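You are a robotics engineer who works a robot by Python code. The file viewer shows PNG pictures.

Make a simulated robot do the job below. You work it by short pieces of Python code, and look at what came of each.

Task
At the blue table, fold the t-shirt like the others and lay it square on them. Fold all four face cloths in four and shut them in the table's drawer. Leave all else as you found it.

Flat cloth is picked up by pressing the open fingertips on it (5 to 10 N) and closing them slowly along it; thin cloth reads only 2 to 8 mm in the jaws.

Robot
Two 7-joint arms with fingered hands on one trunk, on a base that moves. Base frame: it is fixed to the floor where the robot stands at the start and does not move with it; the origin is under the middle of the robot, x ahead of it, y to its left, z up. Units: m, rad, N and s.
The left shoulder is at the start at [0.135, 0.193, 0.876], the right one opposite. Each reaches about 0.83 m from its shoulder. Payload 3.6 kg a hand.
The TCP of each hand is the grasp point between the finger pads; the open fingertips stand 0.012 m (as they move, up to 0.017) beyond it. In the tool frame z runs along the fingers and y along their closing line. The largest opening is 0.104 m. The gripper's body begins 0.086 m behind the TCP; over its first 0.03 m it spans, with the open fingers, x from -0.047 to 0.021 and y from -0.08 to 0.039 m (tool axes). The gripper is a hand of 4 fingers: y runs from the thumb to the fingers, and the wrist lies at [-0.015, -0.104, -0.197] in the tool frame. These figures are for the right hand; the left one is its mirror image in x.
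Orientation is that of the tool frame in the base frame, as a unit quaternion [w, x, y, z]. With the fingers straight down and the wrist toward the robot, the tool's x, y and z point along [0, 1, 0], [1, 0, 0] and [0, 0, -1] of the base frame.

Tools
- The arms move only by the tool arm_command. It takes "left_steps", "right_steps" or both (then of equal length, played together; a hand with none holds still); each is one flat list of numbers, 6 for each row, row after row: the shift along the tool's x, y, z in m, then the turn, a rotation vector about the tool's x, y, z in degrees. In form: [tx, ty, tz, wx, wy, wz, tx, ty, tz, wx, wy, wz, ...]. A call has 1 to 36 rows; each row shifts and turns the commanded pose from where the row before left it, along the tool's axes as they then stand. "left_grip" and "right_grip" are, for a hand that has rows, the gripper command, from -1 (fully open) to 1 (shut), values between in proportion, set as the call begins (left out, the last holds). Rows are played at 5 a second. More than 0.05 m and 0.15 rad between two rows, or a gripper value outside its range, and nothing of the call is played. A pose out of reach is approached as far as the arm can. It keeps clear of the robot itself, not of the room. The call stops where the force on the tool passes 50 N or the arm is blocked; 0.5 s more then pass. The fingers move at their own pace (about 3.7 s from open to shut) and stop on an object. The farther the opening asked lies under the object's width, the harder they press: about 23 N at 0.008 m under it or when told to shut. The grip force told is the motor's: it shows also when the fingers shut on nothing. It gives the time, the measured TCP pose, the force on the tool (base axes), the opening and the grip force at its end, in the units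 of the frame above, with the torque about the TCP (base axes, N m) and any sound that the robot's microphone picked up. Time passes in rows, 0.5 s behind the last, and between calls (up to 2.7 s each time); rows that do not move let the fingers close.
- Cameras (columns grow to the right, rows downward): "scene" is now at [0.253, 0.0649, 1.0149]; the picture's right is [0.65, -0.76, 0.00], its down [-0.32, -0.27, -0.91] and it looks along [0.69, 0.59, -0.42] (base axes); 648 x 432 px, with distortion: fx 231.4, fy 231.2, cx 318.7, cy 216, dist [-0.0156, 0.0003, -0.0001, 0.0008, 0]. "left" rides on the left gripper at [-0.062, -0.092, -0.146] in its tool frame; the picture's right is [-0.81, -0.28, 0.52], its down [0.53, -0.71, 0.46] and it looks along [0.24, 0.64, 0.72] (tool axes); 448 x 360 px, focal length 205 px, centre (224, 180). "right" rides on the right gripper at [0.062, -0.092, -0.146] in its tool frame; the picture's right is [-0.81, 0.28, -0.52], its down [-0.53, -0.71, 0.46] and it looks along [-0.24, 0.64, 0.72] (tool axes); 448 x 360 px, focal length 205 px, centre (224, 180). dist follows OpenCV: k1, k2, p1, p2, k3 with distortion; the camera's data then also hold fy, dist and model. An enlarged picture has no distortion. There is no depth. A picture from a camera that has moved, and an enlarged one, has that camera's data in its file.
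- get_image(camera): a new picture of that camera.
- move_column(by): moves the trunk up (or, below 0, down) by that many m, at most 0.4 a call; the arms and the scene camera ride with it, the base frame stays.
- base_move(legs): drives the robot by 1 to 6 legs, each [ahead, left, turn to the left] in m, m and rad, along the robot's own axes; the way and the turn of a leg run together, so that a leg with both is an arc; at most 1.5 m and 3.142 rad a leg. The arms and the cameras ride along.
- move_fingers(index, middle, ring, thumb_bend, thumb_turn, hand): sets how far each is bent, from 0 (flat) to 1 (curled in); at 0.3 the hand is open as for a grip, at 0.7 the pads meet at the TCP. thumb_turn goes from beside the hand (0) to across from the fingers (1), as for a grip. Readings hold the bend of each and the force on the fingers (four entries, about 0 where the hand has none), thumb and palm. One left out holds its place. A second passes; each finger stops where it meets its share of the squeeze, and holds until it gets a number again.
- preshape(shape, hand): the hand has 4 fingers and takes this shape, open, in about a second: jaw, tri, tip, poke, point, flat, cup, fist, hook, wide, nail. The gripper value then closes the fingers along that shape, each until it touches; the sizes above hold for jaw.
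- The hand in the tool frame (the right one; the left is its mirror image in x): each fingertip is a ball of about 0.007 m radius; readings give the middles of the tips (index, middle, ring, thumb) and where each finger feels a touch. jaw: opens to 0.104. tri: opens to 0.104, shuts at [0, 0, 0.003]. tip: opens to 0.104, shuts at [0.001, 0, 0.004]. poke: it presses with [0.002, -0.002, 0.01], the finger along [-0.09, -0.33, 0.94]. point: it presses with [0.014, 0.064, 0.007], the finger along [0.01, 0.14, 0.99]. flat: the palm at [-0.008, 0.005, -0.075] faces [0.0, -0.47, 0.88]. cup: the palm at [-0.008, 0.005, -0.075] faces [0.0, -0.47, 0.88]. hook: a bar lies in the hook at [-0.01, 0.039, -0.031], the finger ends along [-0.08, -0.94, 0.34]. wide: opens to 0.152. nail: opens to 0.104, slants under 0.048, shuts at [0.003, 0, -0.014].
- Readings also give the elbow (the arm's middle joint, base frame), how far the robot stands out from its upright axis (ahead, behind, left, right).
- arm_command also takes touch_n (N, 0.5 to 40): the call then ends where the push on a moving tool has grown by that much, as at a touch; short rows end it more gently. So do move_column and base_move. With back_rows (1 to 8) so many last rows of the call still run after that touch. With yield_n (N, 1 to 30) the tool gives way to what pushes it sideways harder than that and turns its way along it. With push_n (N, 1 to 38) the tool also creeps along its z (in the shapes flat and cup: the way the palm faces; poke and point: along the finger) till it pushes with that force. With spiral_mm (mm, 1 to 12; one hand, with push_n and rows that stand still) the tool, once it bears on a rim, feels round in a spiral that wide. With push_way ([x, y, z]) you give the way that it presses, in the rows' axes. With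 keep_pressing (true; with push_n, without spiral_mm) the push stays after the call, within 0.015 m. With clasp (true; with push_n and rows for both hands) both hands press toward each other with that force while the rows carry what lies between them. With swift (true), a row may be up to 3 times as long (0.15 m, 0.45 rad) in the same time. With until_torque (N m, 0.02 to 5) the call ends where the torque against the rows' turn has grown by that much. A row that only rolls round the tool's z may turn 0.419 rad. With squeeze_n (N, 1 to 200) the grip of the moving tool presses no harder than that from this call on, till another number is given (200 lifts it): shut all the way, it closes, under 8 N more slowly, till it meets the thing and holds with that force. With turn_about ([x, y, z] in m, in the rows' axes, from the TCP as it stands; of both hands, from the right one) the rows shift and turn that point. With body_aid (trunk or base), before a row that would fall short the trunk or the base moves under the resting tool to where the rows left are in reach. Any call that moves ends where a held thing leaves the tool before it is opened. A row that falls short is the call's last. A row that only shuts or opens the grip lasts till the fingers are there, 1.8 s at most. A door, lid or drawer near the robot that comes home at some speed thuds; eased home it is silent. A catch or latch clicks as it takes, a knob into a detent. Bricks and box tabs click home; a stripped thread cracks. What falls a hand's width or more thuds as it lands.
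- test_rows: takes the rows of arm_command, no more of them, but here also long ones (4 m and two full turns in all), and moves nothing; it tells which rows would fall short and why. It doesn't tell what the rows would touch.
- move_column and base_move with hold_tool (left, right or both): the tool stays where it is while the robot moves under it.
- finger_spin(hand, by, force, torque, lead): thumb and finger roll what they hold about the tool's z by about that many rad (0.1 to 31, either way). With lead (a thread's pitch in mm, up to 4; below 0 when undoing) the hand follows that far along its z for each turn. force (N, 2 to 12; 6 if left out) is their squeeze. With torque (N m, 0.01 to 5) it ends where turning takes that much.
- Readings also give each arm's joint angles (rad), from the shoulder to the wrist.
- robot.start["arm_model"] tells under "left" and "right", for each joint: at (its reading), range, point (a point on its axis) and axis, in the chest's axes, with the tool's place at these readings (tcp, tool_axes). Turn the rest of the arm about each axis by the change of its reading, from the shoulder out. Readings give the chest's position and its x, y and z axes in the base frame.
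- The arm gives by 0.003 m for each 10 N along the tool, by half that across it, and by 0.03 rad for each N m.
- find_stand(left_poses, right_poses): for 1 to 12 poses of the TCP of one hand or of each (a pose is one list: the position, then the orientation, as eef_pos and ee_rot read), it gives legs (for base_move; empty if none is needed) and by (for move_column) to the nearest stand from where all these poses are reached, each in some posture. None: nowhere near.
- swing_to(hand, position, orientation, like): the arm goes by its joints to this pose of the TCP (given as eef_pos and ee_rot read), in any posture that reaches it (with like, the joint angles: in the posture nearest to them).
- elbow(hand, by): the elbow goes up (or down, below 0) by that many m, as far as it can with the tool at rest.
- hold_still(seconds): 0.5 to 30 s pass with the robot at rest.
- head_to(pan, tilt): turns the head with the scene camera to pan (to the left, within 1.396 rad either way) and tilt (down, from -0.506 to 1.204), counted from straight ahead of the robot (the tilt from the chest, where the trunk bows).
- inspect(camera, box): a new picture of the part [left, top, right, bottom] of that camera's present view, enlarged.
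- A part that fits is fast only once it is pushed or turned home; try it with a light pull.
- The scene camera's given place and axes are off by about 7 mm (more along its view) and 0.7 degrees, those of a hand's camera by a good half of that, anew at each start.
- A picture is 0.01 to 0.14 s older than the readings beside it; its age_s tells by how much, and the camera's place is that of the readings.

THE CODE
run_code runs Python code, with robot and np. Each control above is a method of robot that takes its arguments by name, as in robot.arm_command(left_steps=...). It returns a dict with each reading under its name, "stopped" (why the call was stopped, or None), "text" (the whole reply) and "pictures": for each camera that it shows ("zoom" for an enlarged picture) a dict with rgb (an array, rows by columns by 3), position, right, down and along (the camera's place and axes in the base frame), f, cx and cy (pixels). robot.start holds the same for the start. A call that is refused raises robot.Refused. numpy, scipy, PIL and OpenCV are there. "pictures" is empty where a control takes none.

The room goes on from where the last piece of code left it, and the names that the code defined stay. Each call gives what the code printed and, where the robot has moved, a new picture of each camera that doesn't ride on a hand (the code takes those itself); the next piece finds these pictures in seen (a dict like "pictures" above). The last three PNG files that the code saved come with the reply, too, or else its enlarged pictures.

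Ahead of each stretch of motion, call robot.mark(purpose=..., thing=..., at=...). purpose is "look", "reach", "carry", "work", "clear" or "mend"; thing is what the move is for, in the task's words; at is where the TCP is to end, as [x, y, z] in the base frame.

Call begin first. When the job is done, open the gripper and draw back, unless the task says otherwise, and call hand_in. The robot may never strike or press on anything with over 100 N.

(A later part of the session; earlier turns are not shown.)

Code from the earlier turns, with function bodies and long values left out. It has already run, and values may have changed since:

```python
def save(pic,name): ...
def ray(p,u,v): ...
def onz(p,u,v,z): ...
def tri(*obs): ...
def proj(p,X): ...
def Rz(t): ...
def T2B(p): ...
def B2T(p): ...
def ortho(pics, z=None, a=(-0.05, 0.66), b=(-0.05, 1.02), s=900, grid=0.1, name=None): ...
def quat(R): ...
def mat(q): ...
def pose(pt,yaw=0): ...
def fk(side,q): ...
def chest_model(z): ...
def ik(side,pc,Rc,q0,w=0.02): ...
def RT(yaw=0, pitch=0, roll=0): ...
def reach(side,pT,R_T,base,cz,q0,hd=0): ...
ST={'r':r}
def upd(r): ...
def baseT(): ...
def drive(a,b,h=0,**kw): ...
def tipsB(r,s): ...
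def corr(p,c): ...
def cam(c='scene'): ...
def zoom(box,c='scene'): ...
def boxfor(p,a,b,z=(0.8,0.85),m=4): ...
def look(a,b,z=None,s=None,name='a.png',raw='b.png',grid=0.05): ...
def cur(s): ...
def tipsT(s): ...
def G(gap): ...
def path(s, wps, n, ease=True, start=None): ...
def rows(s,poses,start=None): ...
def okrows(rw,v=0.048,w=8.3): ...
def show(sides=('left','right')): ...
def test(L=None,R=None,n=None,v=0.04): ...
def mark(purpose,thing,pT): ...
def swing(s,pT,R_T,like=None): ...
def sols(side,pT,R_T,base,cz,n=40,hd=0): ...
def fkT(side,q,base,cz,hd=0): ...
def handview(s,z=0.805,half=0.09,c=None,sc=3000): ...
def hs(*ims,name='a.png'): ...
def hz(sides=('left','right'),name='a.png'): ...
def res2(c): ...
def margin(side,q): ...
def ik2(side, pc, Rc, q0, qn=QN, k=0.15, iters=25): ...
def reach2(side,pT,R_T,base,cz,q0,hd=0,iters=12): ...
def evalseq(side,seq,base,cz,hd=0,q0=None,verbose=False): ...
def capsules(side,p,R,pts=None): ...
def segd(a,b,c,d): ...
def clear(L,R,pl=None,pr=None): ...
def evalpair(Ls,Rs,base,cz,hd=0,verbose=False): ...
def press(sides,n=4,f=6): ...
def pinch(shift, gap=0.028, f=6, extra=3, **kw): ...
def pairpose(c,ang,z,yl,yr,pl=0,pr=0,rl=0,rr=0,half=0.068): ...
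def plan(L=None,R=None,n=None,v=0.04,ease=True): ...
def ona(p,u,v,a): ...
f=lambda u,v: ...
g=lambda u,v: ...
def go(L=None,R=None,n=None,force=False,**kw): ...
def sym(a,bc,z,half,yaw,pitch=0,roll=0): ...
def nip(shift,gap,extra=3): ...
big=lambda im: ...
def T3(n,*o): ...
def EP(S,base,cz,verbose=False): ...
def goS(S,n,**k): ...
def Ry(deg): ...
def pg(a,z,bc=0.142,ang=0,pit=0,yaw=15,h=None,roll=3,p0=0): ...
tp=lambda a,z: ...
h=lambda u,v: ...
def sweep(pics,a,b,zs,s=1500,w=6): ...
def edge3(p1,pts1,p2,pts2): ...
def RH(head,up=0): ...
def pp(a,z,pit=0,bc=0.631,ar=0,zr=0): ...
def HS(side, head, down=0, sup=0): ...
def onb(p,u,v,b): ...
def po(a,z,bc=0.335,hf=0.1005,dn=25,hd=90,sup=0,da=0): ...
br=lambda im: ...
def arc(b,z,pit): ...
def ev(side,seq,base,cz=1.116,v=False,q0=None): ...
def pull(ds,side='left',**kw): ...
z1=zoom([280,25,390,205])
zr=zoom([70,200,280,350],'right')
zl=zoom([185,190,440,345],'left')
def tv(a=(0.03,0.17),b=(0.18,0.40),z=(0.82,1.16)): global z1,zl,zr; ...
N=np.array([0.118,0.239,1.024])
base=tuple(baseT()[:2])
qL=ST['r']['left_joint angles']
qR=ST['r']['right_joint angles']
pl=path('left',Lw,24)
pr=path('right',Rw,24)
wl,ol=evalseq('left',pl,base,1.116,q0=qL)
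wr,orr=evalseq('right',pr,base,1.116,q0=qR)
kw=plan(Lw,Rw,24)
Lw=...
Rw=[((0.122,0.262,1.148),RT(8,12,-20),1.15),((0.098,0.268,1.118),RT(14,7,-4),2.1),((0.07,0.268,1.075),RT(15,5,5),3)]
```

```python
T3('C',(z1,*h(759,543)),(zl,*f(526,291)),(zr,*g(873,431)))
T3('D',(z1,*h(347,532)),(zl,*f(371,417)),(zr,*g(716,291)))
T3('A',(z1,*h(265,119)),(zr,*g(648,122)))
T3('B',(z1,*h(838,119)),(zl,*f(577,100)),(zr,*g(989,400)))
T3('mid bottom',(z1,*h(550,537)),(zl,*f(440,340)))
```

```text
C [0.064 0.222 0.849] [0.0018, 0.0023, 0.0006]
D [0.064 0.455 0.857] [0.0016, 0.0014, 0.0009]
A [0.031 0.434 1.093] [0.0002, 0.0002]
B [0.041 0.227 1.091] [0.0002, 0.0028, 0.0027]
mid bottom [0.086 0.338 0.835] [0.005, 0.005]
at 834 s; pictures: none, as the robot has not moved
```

```python
bc=0.337;hf=0.072;da=-0.03
def SS(a,z,pit=5,yaw=13,half=None): return sym(a,bc,z,half or hf,yaw,pit,5)
S=[SS(0.10+da,1.052),SS(0.072+da,1.032),SS(0.088+da,1.012),SS(0.15+da,0.965),SS(0.21+da,0.91),SS(0.232+da,0.888)]
Sr=[SS(0.197+da,0.892,14),SS(0.148+da,0.876,26),SS(0.105+da,0.836,36)]
print(EP(S+Sr,tuple(baseT()[:2]),1.116))
test([s[0] for s in S+Sr],[s[1] for s in S+Sr])
mark('work','orange face cloth',S[-1][0][0])
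goS(S,16)
look((-0.03,0.27),(0.17,0.51))
```

```text
(0.42, 0.44, [0.04, 0.04, 0.04, 0.04, 0.04, 0.04, 0.049, 0.059, 0.066])
every row is in reach
left fingertips at the last pose, as now bent (base frame): [[0.67, 0.593, 0.835], [0.665, 0.61, 0.833], [0.66, 0.627, 0.834], [0.66, 0.598, 0.829]]
right fingertips at the last pose, as now bent (base frame): [[0.723, 0.476, 0.836], [0.732, 0.461, 0.834], [0.738, 0.444, 0.834], [0.718, 0.466, 0.83]]
left p [0.2015 0.409  0.8871] z [ 0.07 -0.1  -0.99] y [ 0.97 -0.23  0.09] F [ 0.3 -2.2  0.1] gap 0.0 gf 22.9 ff [0.0, 0.0, 0.0, 0.1, 0.0, 0.0] q [ 2.24  0.5  -1.85  1.28  1.3  -0.73  0.78]
right p [0.2001 0.2652 0.8873] z [ 0.06  0.11 -0.99] y [0.97 0.22 0.08] F [-0.2  3.1 -0.2] gap 0.0 gf 22.9 ff [0.1, 0.1, 0.0, 0.1, 0.0, 0.0] q [ 1.97  0.45 -1.37  1.27  1.02 -1.    0.7 ]
['t: 840.1', "left joints allow a turn about the tool's z of: [1.047, -1.571]", "right joints allow a turn about the tool's z of: [1.396, -1.047]"]
at 840 s; pictures: scene, a.png, b.png
```

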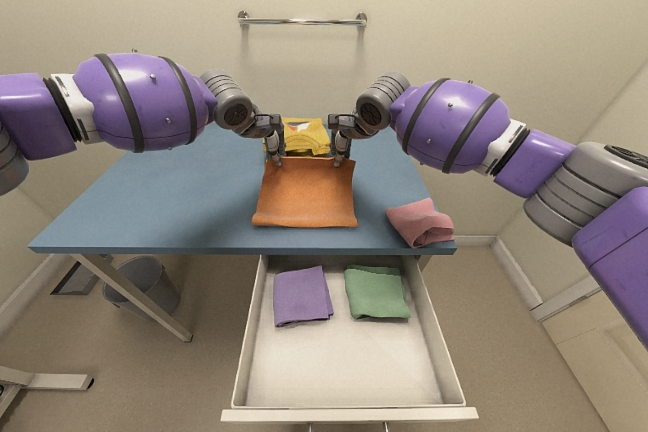

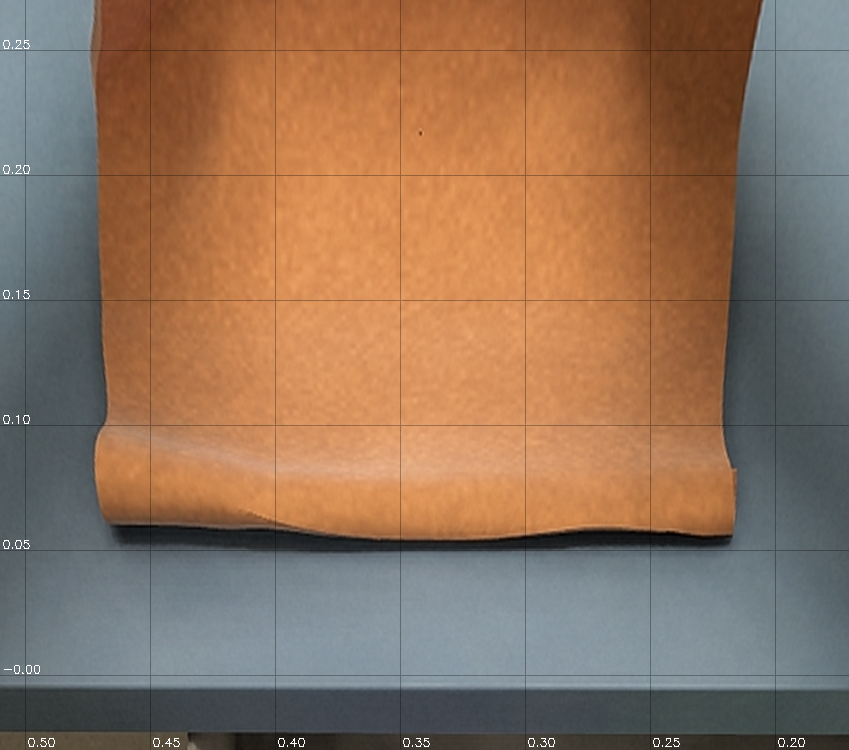

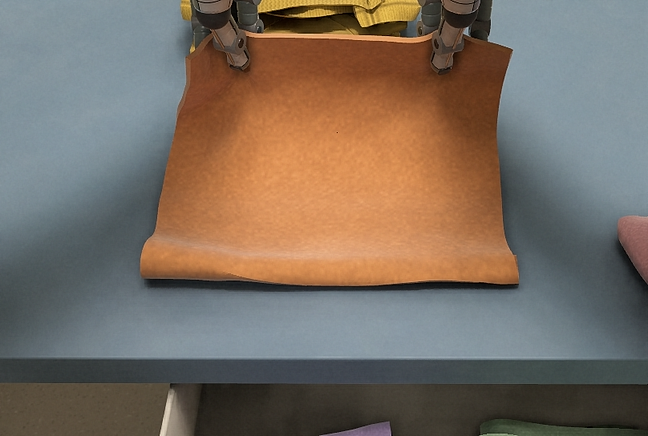

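```python
zl=cam('left');zr=cam('right');hs(big(zl['rgb']),big(zr['rgb']),name='b.png')
z1=zoom([245,200,295,235]);z2=zoom([320,200,370,235]);hs(z1['rgb'],z2['rgb'],name='a.png')
```

```text
at 840 s; pictures: b.png, a.png
```

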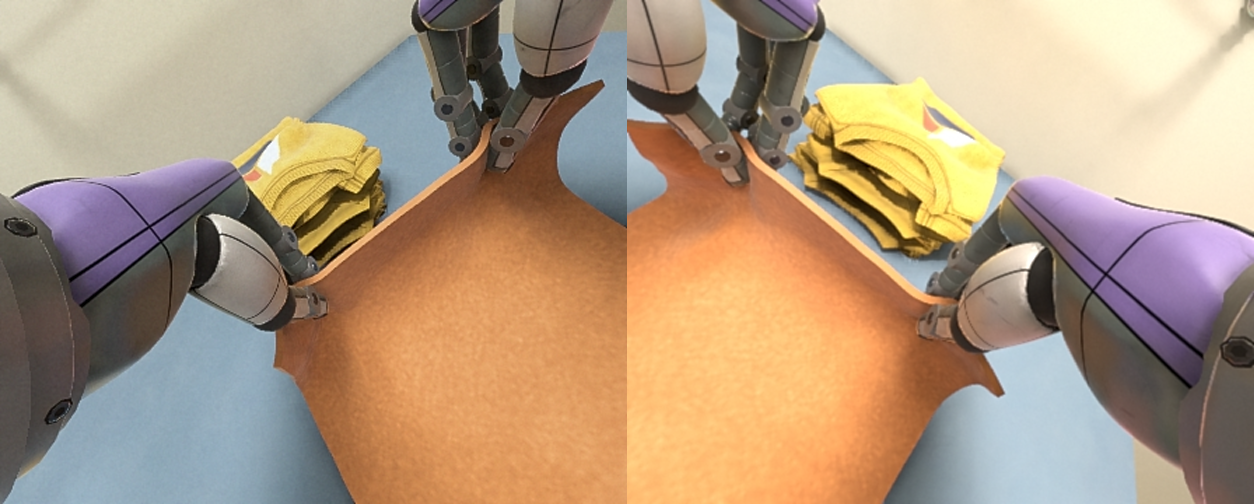

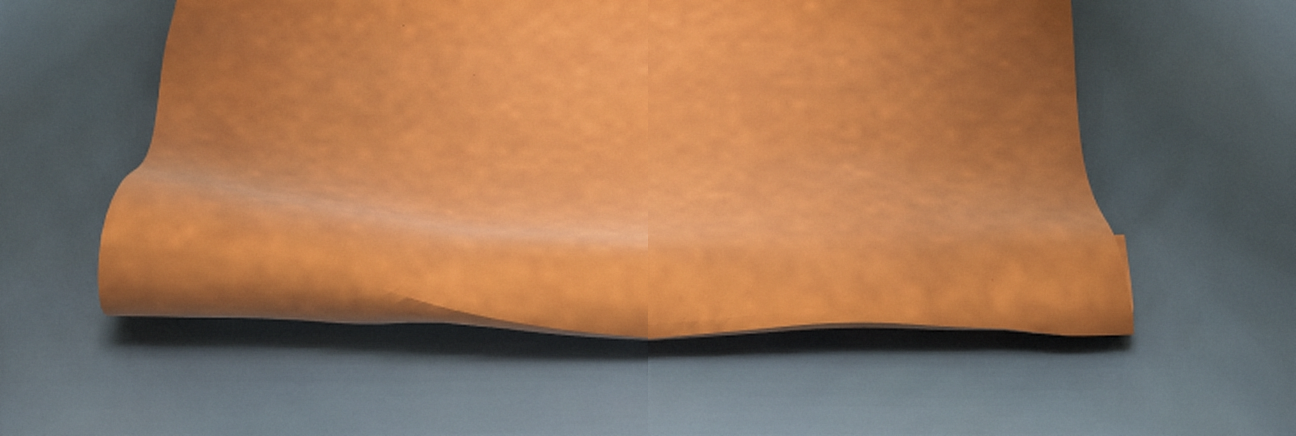

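```python
hf=0.0705
S=[SS(0.212,0.94),SS(0.218,0.995)]
S2=[SS(0.232,0.94),SS(0.238,0.888)]
print(EP(S+S2,tuple(baseT()[:2]),1.116))
mark('mend','orange face cloth',S[-1][0][0])
goS(S,7)
look((-0.03,0.27),(0.17,0.51))
```

```text
(0.71, 0.68, [0.037, 0.037, 0.037, 0.037])
left p [0.2184 0.4079 0.9956] z [ 0.07 -0.1  -0.99] y [ 0.97 -0.22  0.09] F [ 0.3 -1.   0. ] gap 0.0 gf 22.4 ff [0.0, 0.0, 0.1, 0.0, 0.1, 0.0] q [ 2.38  0.44 -1.75  1.13  1.51 -0.9   0.57]
right p [0.2184 0.2659 0.9958] z [ 0.06  0.11 -0.99] y [0.97 0.22 0.08] F [-0.2  1.5 -0.4] gap 0.0 gf 22.9 ff [0.0, 0.1, 0.0, 0.0, 0.1, 0.1] q [ 2.14  0.37 -1.29  1.11  1.16 -1.15  0.55]
['t: 842.2', "left joints allow a turn about the tool's z of: [0.873, -1.222]", "right joints allow a turn about the tool's z of: [1.222, -0.873]"]
at 842 s; pictures: scene, a.png, b.png
```

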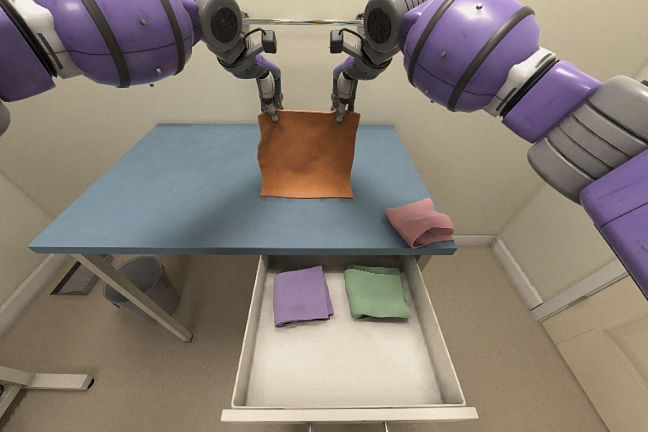

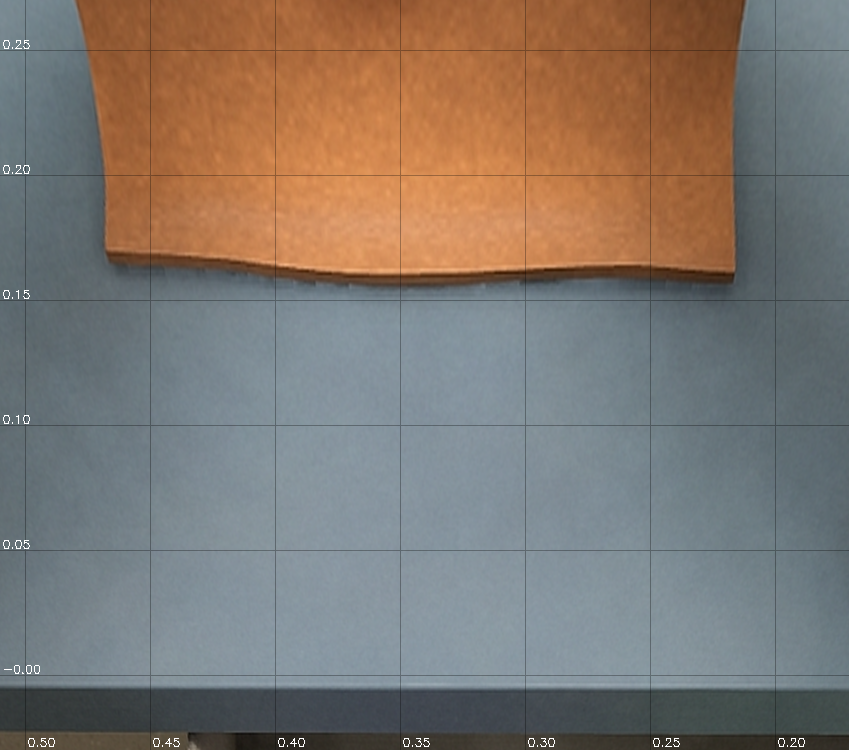

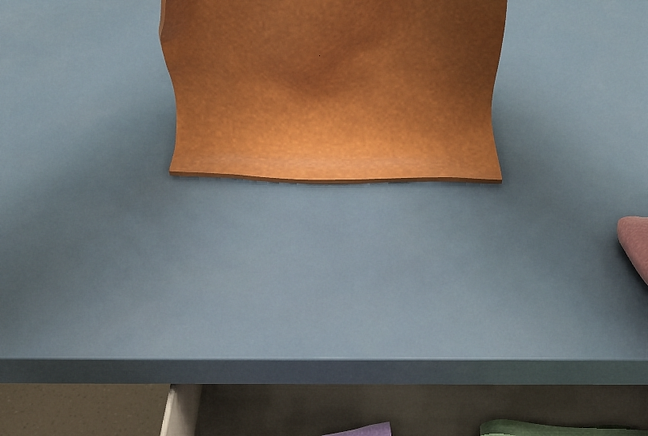

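```python
S=[SS(0.205,1.04,3),SS(0.15,1.056,2),SS(0.045,1.054,0)]
mark('mend','orange face cloth',S[-1][0][0])
goS(S,10)
tv((0.0,0.12),(0.18,0.5),(0.8,1.1))
```

```text
left p [0.0455 0.4078 1.0552] z [-0.02 -0.08 -1.  ] y [ 0.98 -0.22  0.  ] F [ 0.5 -0.9  0. ] gap 0.0 gf 23.0 ff [0.0, 0.0, 0.0, 0.0, 0.1, 0.0] q [ 2.66  0.74 -1.75  1.87  1.51 -1.17  0.99]
right p [0.0448 0.2664 1.0531] z [-0.01  0.08 -1.  ] y [0.97 0.23 0.  ] F [ 0.1  1.9 -0.1] gap 0.0 gf 22.9 ff [0.0, 0.0, 0.1, 0.1, 0.0, 0.0] q [ 2.25  0.65 -1.24  1.86  1.27 -1.51  0.99]
['t: 844.8', "left joints allow a turn about the tool's z of: [2.269, -2.443]", "right joints allow a turn about the tool's z of: [2.269, -2.269]"]
at 845 s; pictures: scene, a.png, b.png
```

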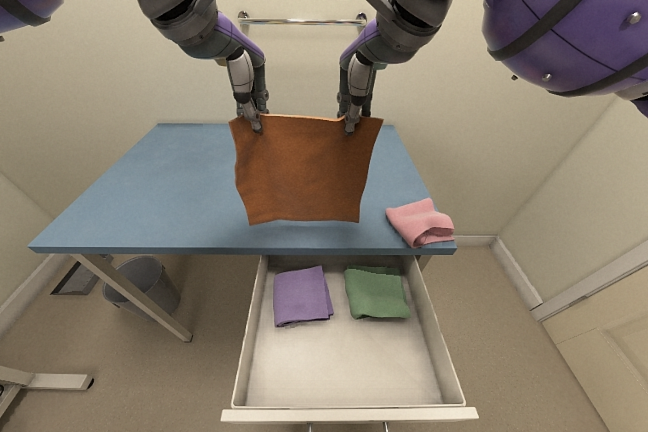

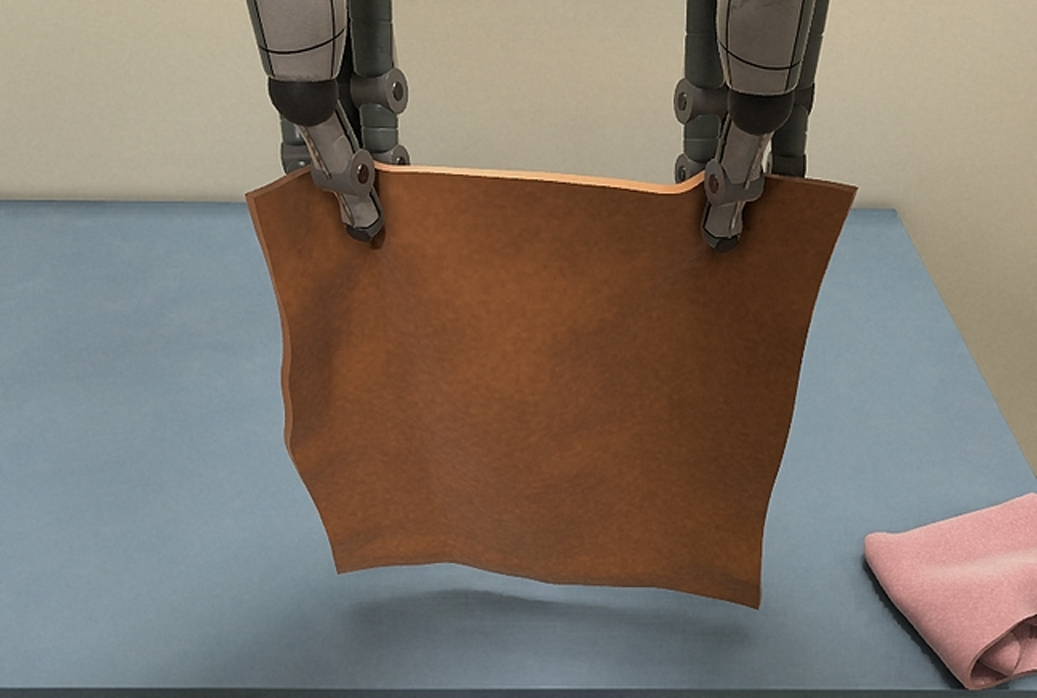

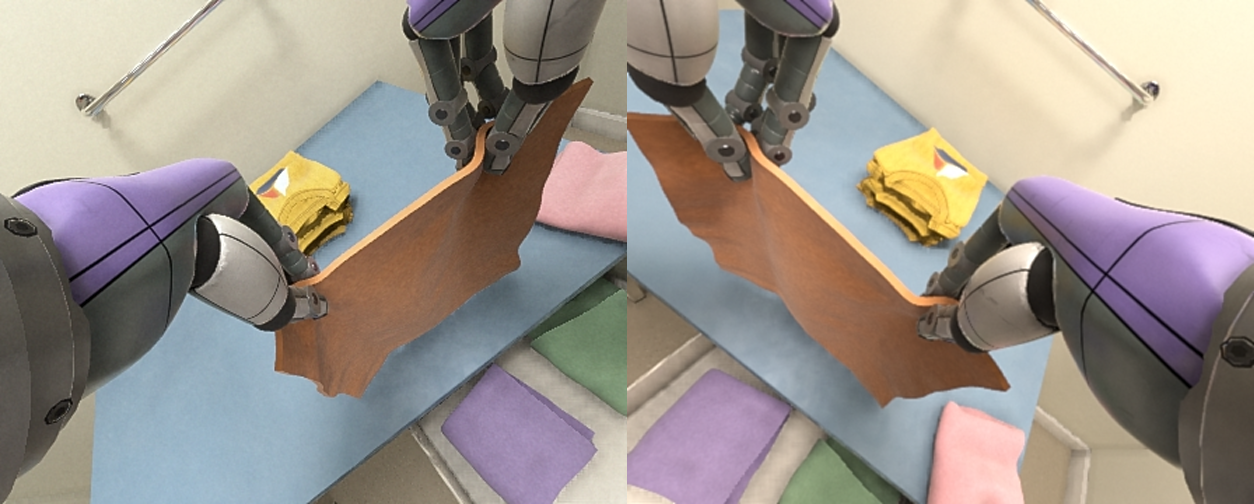

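```python
S=[SS(0.075,1.036,1),SS(0.105,1.013,2),SS(0.132,0.985,3),SS(0.162,0.95,4),SS(0.195,0.91,5),SS(0.215,0.888,5)]
mark('work','orange face cloth',S[-1][0][0])
goS(S,12)
look((-0.03,0.27),(0.17,0.51))
```

```text
left p [0.2139 0.406  0.8865] z [ 0.06 -0.11 -0.99] y [ 0.97 -0.23  0.08] F [0.1 0.2 0.3] gap 0.0 gf 23.0 ff [0.1, 0.0, 0.0, 0.0, 0.0, 0.0] q [ 2.22  0.46 -1.84  1.19  1.36 -0.72  0.7 ]
right p [0.2151 0.2667 0.8875] z [ 0.06  0.11 -0.99] y [0.97 0.23 0.08] F [0.1 1.4 0.2] gap 0.0 gf 23.5 ff [0.1, 0.1, 0.1, 0.0, 0.0, 0.0] q [ 1.97  0.41 -1.36  1.17  1.05 -0.97  0.63]
['t: 848.1', "left joints allow a turn about the tool's z of: [0.873, -1.396]", "right joints allow a turn about the tool's z of: [1.222, -0.873]"]
at 848 s; pictures: scene, a.png, b.png
```

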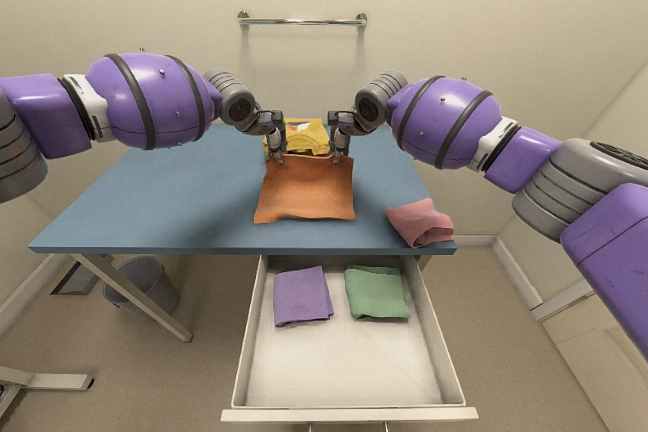

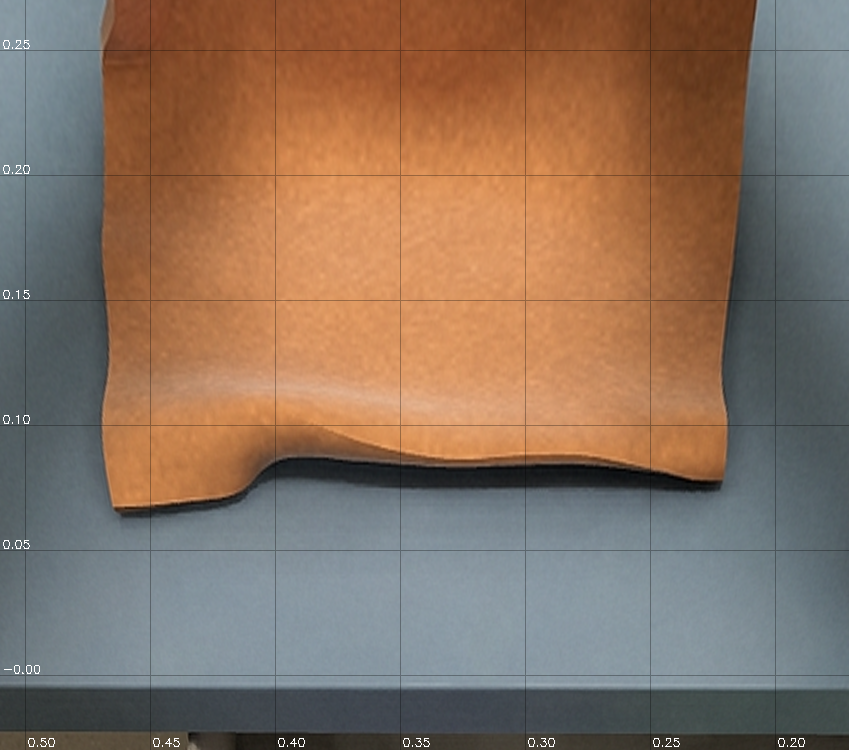

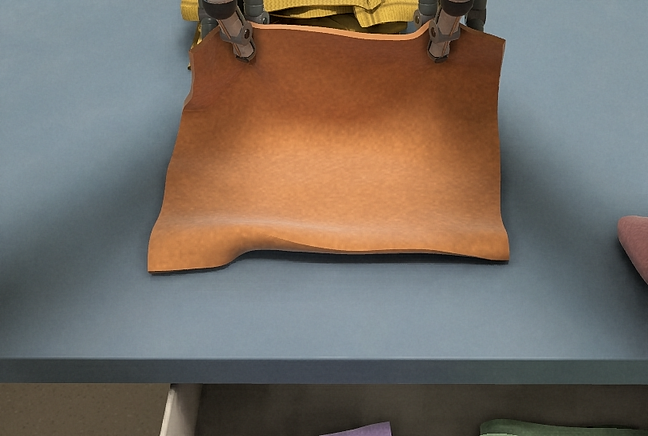

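```python
hf=0.0715
S=[SS(0.235,0.915,5),SS(0.243,0.943,5)]
print(EP(S,tuple(baseT()[:2]),1.116))
mark('mend','orange face cloth',S[-1][0][0])
goS(S,6)
look((-0.03,0.27),(0.17,0.51))
```

```text
(0.67, 0.64, [0.039, 0.039])
left p [0.2432 0.4086 0.943 ] z [ 0.07 -0.1  -0.99] y [ 0.97 -0.23  0.09] F [ 0.3 -1.1  0. ] gap 0.0 gf 22.9 ff [0.0, 0.1, 0.0, 0.0, 0.1, 0.0] q [ 2.27  0.37 -1.77  0.98  1.52 -0.81  0.48]
right p [0.2425 0.2661 0.9432] z [ 0.07  0.1  -0.99] y [0.97 0.22 0.09] F [-0.1  2.  -0.4] gap 0.0 gf 22.7 ff [0.0, 0.1, 0.0, 0.0, 0.0, 0.0] q [ 2.07  0.31 -1.31  0.97  1.13 -1.02  0.49]
['t: 850.0', "left joints allow a turn about the tool's z of: [0.524, -1.047]", "right joints allow a turn about the tool's z of: [1.047, -0.698]"]
at 850 s; pictures: scene, a.png, b.png
```

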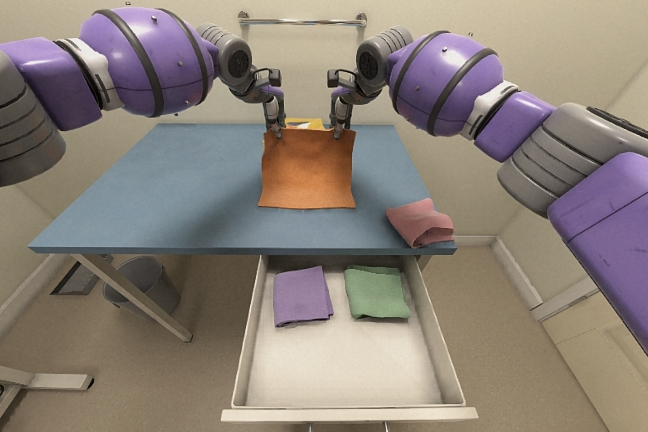

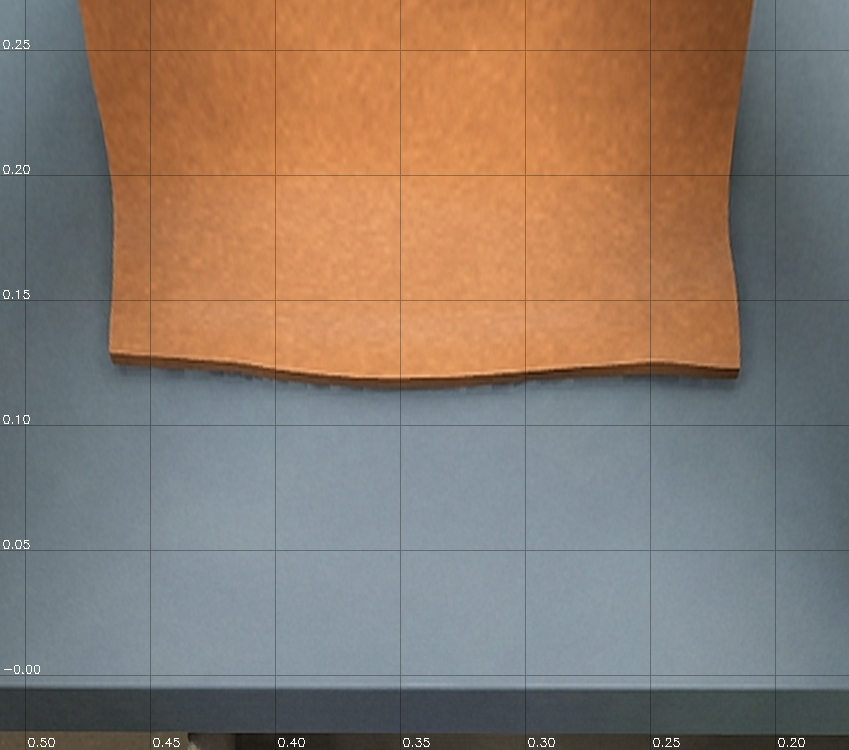

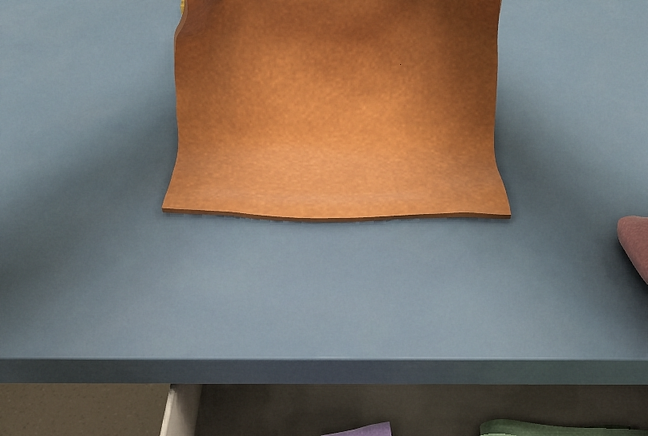

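```python
hf=0.0715
S=[SS(0.243,0.912,8),SS(0.226,0.891,15),SS(0.186,0.873,26),SS(0.146,0.836,36)]
print(EP(S,tuple(baseT()[:2]),1.116))
mark('work','orange face cloth',S[-1][0][0])
goS(S,12)
look((0.03,0.33),(0.17,0.51));zl=cam('left');zr=cam('right');hs(big(zl['rgb']),big(zr['rgb']),name='c.png')
```

```text
(0.7, 0.71, [0.042, 0.049, 0.058, 0.065])
left p [0.1455 0.4079 0.8365] z [ 0.55 -0.21 -0.81] y [ 0.79 -0.18  0.59] F [ 0.5 -1.3  0.4] gap 0.0 gf 23.2 ff [0.0, 0.0, 0.1, 0.1, 0.0, 0.0] q [ 1.77  0.78 -1.64  1.81 -0.17 -0.75  1.7 ]
right p [0.146  0.265  0.8364] z [ 0.55  0.22 -0.8 ] y [0.79 0.18 0.59] F [ 0.2  2.  -0.3] gap 0.0 gf 23.1 ff [0.0, 0.0, 0.0, 0.1, 0.0, 0.1] q [ 1.47  0.68 -1.24  1.79 -0.1  -0.78  1.35]
['t: 853.1', "left joints allow a turn about the tool's z of: [5.585, -2.618]", "right joints allow a turn about the tool's z of: [3.316, -5.585]"]
at 853 s; pictures: scene, a.png, b.png, c.png
```

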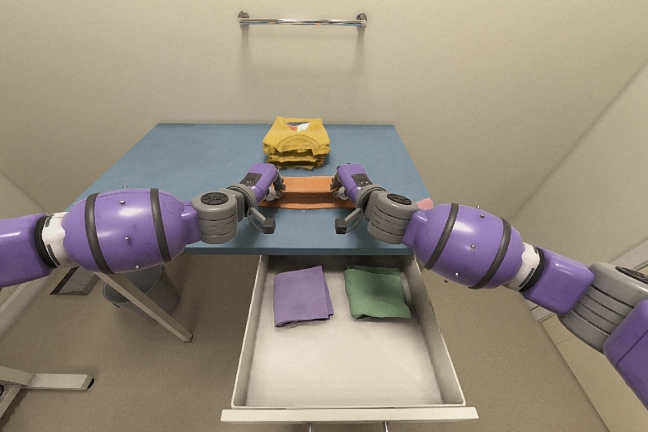

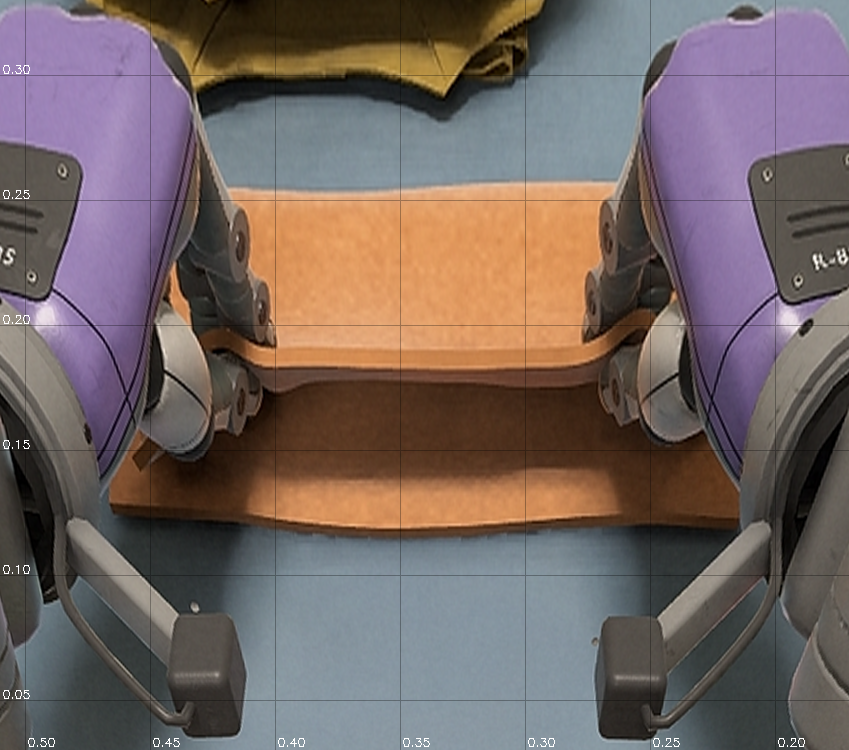

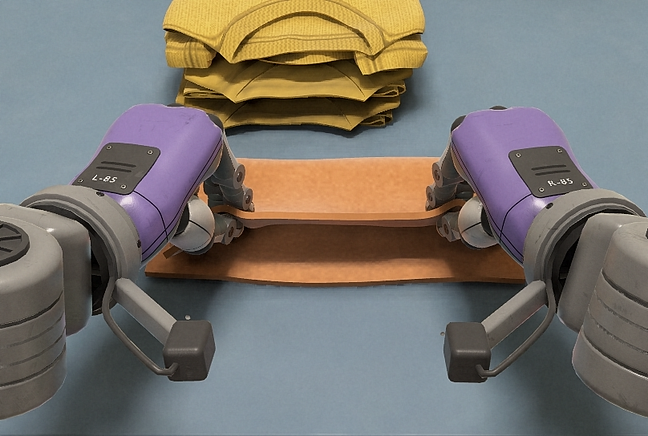

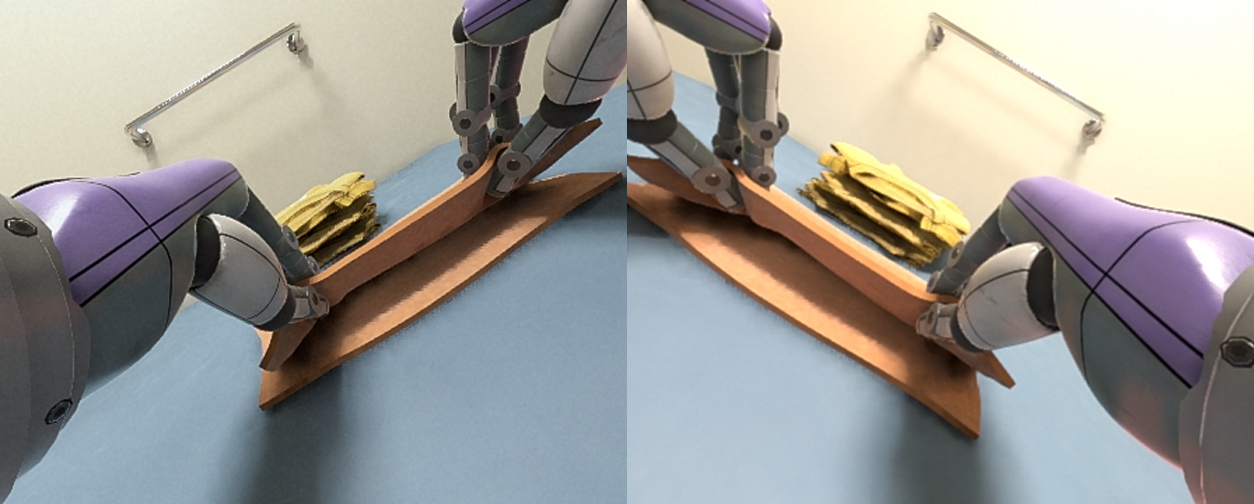

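```python
def foldseq(a,bL,bR,yaw=-90,roll=-3):
    b0=bL-0.027
    return [((a,b0,0.815),RT(yaw,6,roll)),((a,b0-0.023,0.85),RT(yaw,2,roll)),((a,b0-0.05,0.88),RT(yaw,-5,roll)),((a,b0-0.088,0.893),RT(yaw,-17,roll)),((a,b0-0.125,0.884),RT(yaw,-33,roll)),((a,bR+0.056,0.857),RT(yaw,-52,roll)),((a,bR-0.014,0.865),RT(yaw,-20,roll))]
for ba in (-0.50,-0.48,-0.46):
  for bb in (0.32,0.24,0.16):
    print(ba,bb,[ev('left',foldseq(0.18,0.466,0.215,yw,ro),(ba,bb)) for yw,ro in ((-90,-3),(-84,-3),(-90,5),(-90,12))],
      [ev('left',[((0.18,0.325,0.82),RT(yw,38,ro))],(ba,bb)) for yw,ro in ((-90,-3),(-84,-3),(-78,0))])
```

```text
-0.5 0.32 [-1.08, -1.07, -1.06, -0.56] [-0.42, -0.25, 0.01]
-0.5 0.24 [-0.55, -0.62, -0.36, -0.22] [-0.47, -0.31, -0.04]
-0.5 0.16 [-0.5, -0.42, -0.29, -0.13] [-0.61, -0.45, -0.2]
-0.48 0.32 [-1.03, -0.74, -0.96, -0.51] [-0.26, -0.09, 0.37]
-0.48 0.24 [-0.42, -0.45, -0.22, -0.02] [-0.32, -0.15, 0.26]
-0.48 0.16 [-0.37, -0.27, -0.16, 0.1] [-0.46, -0.3, -0.03]
-0.46 0.32 [-0.74, -0.97, -0.31, -1.07] [-0.1, 0.21, 0.52]
-0.46 0.24 [-0.26, -0.32, -0.07, 0.27] [-0.16, 0.01, 0.5]
-0.46 0.16 [-1.18, -0.13, -0.02, 0.4] [-0.31, -0.14, 0.27]
at 853 s; pictures: none, as the robot has not moved
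```

```python
for cz in (1.2,1.116,1.06,1.0,0.95):
    c0,C=chest_model(cz);print(cz,c0.round(3),np.degrees(np.arcsin(-C[2,0])).round(1))
    for ba in (-0.50,-0.48):
      for bb in (0.26,0.18):
        print('  ',ba,bb,[ev('left',foldseq(0.18,0.466,0.215,yw,ro),(ba,bb),cz) for yw,ro in ((-90,-3),(-84,-3),(-90,5),(-90,12))],
          [ev('left',[((0.18,0.325,0.82),RT(yw,38,ro))],(ba,bb),cz) for yw,ro in ((-90,-3),(-84,-3),(-78,0))])
```

```text
1.2 [0.047 0.    1.2  ] 25.4
   -0.5 0.26 [-0.85, -0.92, -0.63, -0.55] [-0.84, -0.63, -0.45]
   -0.5 0.18 [-0.72, -0.68, -0.53, -0.37] [-0.96, -0.81, -0.52]
   -0.48 0.26 [-0.66, -0.76, -0.57, -1.99] [-0.7, -0.5, -0.29]
   -0.48 0.18 [-0.58, -0.56, -0.39, -1.6] [-0.74, -0.66, -0.39]
1.116 [0.067 0.    1.116] 30.6
   -0.5 0.26 [-0.62, -0.68, -0.46, -0.25] [-0.45, -0.29, -0.16]
   -0.5 0.18 [-0.45, -0.46, -0.25, -0.08] [-0.57, -0.41, -0.15]
   -0.48 0.26 [-0.52, -0.51, -0.43, -0.12] [-0.29, -0.13, 0.31]
   -0.48 0.18 [-0.32, -0.3, -0.11, 0.24] [-0.42, -0.25, -0.03]
1.06 [0.08 0.   1.06] 34.0
   -0.5 0.26 [-0.55, -0.57, -0.44, -0.39] [-0.22, -0.04, 0.43]
   -0.5 0.18 [-0.3, -0.35, -0.1, 0.25] [-0.34, -0.18, 0.21]
   -0.48 0.26 [-0.36, -0.47, -0.39, -0.02] [-0.05, 0.28, 0.5]
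   -0.48 0.18 [-0.16, -0.21, 0.18, 0.34] [-0.19, -0.16, 0.42]
1.0 [0.095 0.    1.   ] 37.6
   -0.5 0.26 [-0.43, -0.53, -0.26, -0.37] [-0.16, 0.35, 0.51]
   -0.5 0.18 [-0.22, -0.28, -0.16, 0.27] [-0.15, 0.06, 0.43]
   -0.48 0.26 [-0.3, -0.36, -0.31, 0.18] [0.34, 0.47, 0.51]
   -0.48 0.18 [-0.16, -0.13, 0.21, 0.25] [0.03, 0.39, 0.42]
0.95 [0.107 0.    0.95 ] 40.7
   -0.5 0.26 [-0.47, -0.51, -0.24, -0.31] [0.28, 0.49, 0.54]
   -0.5 0.18 [-0.2, -0.26, -0.0, 0.21] [-0.16, 0.34, 0.45]
   -0.48 0.26 [-0.32, -0.38, -0.36, 0.2] [0.46, 0.48, 0.54]
   -0.48 0.18 [-0.04, -0.11, 0.15, 0.19] [0.33, 0.41, 0.43]
at 853 s; pictures: none, as the robot has not moved
```

```python
def dragrows(d,n,sides=('left','right')):
    k={}
    for s in sides:
        R=cur(s)[1];k[s+'_steps']=[float(v) for i in range(n) for v in list(R.T@(np.array(d)/n))+[0,0,0]]
    return k
mark('work','orange face cloth',(0.05,0.408,0.818))
goS([SS(0.146,0.822,36)],2,quiet=True)
k=dragrows((-0.03,0,0),4)
for s in k: k[s]=[0.]*18+k[s]
r=upd(robot.arm_command(**k,push_n=5,push_way=[0,-0.59,0.81]));show()
look((0.0,0.30),(0.17,0.51));zl=cam('left');zr=cam('right');hs(big(zl['rgb']),big(zr['rgb']),name='c.png')
```

```text
left p [0.1169 0.4086 0.8173] z [ 0.55 -0.22 -0.8 ] y [ 0.78 -0.19  0.59] F [ 1.5 -0.5  4.6] gap 0.0 gf 23.0 ff [0.0, 0.1, 0.0, 0.1, 0.0, 0.0] q [ 1.68  0.82 -1.61  1.88 -0.26 -0.79  1.71]
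right p [0.1165 0.2664 0.8178] z [ 0.55  0.21 -0.8 ] y [0.79 0.18 0.59] F [1.5 1.  4.1] gap 0.0 gf 22.9 ff [0.0, 0.0, 0.0, 0.1, 0.0, 0.1] q [ 1.4   0.71 -1.25  1.87 -0.2  -0.82  1.39]
['t: 855.6', "left joints allow a turn about the tool's z of: [5.585, -2.443]", "right joints allow a turn about the tool's z of: [2.793, -5.585]"]
at 856 s; pictures: scene, a.png, b.png, c.png
```

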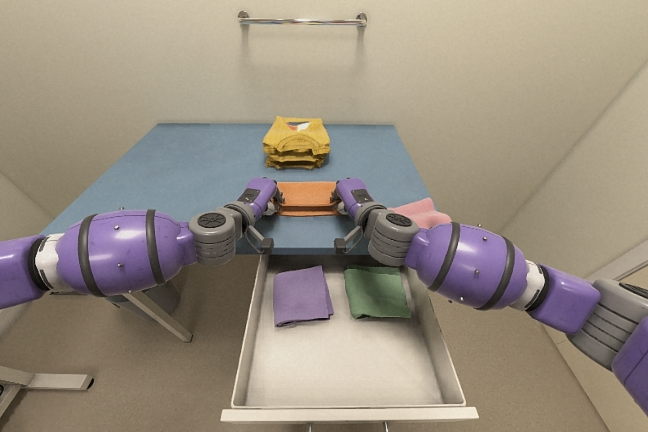

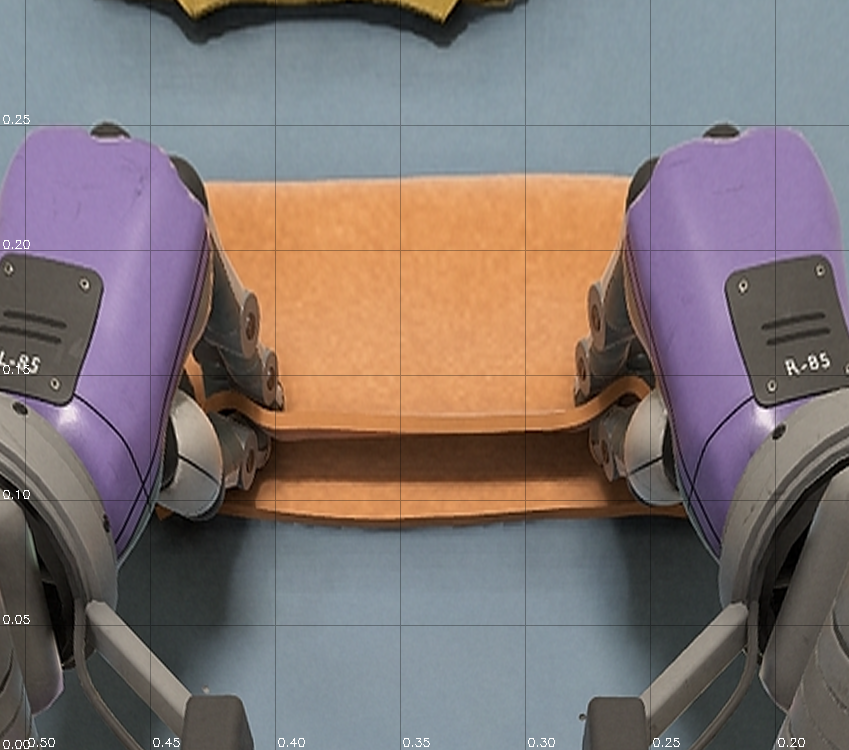

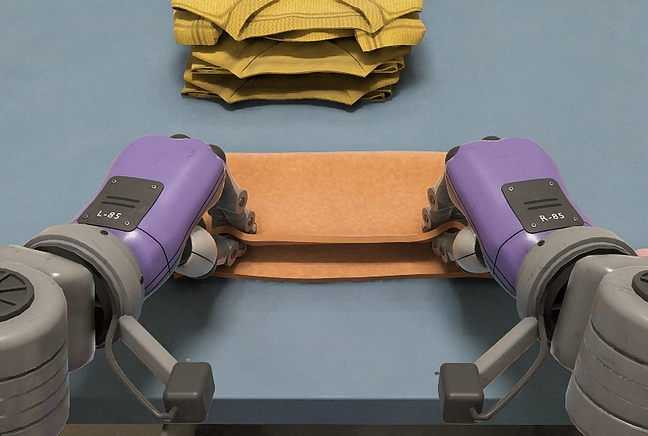

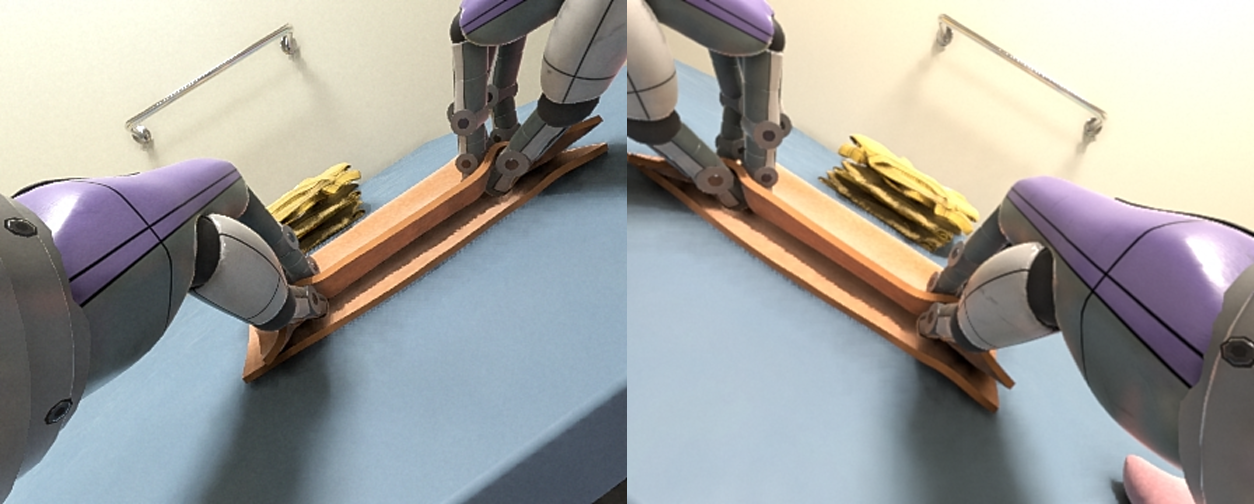

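```python
k=dragrows((-0.068,0,0),6)
r=upd(robot.arm_command(**k,push_n=5,push_way=[0,-0.59,0.81]));show()
a0=cur('left')[0][0]
mark('clear','orange face cloth',(a0-0.06,0.42,0.87))
goS([SS(a0-0.002,0.832,36)],2,quiet=True)
goS([SS(a0-0.004,0.836,36)+(),SS(a0-0.035,0.842,36)],6,lg=G(0.03),rg=G(0.03),quiet=True) if False else None
L=[SS(a0-0.004,0.836,36)[0]+(2,),SS(a0-0.02,0.838,36)[0]+(3.5,),SS(a0-0.055,0.85,36)[0]+(5,),SS(a0-0.075,0.88,32,half=0.085)[0]+(7,)]
R=[SS(a0-0.004,0.836,36)[1]+(2,),SS(a0-0.02,0.838,36)[1]+(3.5,),SS(a0-0.055,0.85,36)[1]+(5,),SS(a0-0.075,0.88,32,half=0.085)[1]+(7,)]
go(L,R,n=10,lg=G(0.03),rg=G(0.03),ease=False)
look((-0.05,0.25),(0.17,0.51));zl=cam('left');zr=cam('right');hs(big(zl['rgb']),big(zr['rgb']),name='c.png')
```

```text
left p [0.0489 0.4084 0.8171] z [ 0.55 -0.22 -0.8 ] y [ 0.78 -0.19  0.59] F [ 1.5 -0.4  5.5] gap 0.0 gf 22.7 ff [0.0, 0.0, 0.0, 0.0, 0.0, 0.1] q [ 1.57  0.91 -1.6   2.13 -0.34 -0.94  1.69]
right p [0.0488 0.2659 0.8178] z [ 0.55  0.21 -0.8 ] y [0.79 0.18 0.59] F [1.1 1.4 4. ] gap 0.0 gf 22.7 ff [0.0, 0.0, 0.1, 0.0, 0.0, 0.0] q [ 1.27  0.79 -1.24  2.12 -0.29 -0.96  1.4 ]
['t: 857.3', "left joints allow a turn about the tool's z of: [5.411, -1.571]", "right joints allow a turn about the tool's z of: [2.094, -5.585]"]
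left p [-0.0268  0.422   0.8808] z [ 0.49 -0.2  -0.84] y [ 0.83 -0.18  0.53] F [0.2 0.2 0.5] gap 0.0295 gf 0.1 ff [0.0, 0.0, 0.0, 0.0, 0.0, 0.1] q [ 1.66  1.08 -1.57  2.51 -0.11 -1.15  1.56]
right p [-0.026   0.2516  0.8801] z [ 0.49  0.21 -0.84] y [0.82 0.2  0.53] F [ 0.1  0.8 -0.3] gap 0.0304 gf 0.2 ff [0.1, 0.0, 0.0, 0.0, 0.0, 0.0] q [ 1.31  0.93 -1.2   2.49 -0.08 -1.22  1.32]
['t: 860.7', "left joints allow a turn about the tool's z of: [1.222, 0.0]", "right joints allow a turn about the tool's z of: [1.571, -1.222]"]
at 861 s; pictures: scene, a.png, b.png, c.png
```

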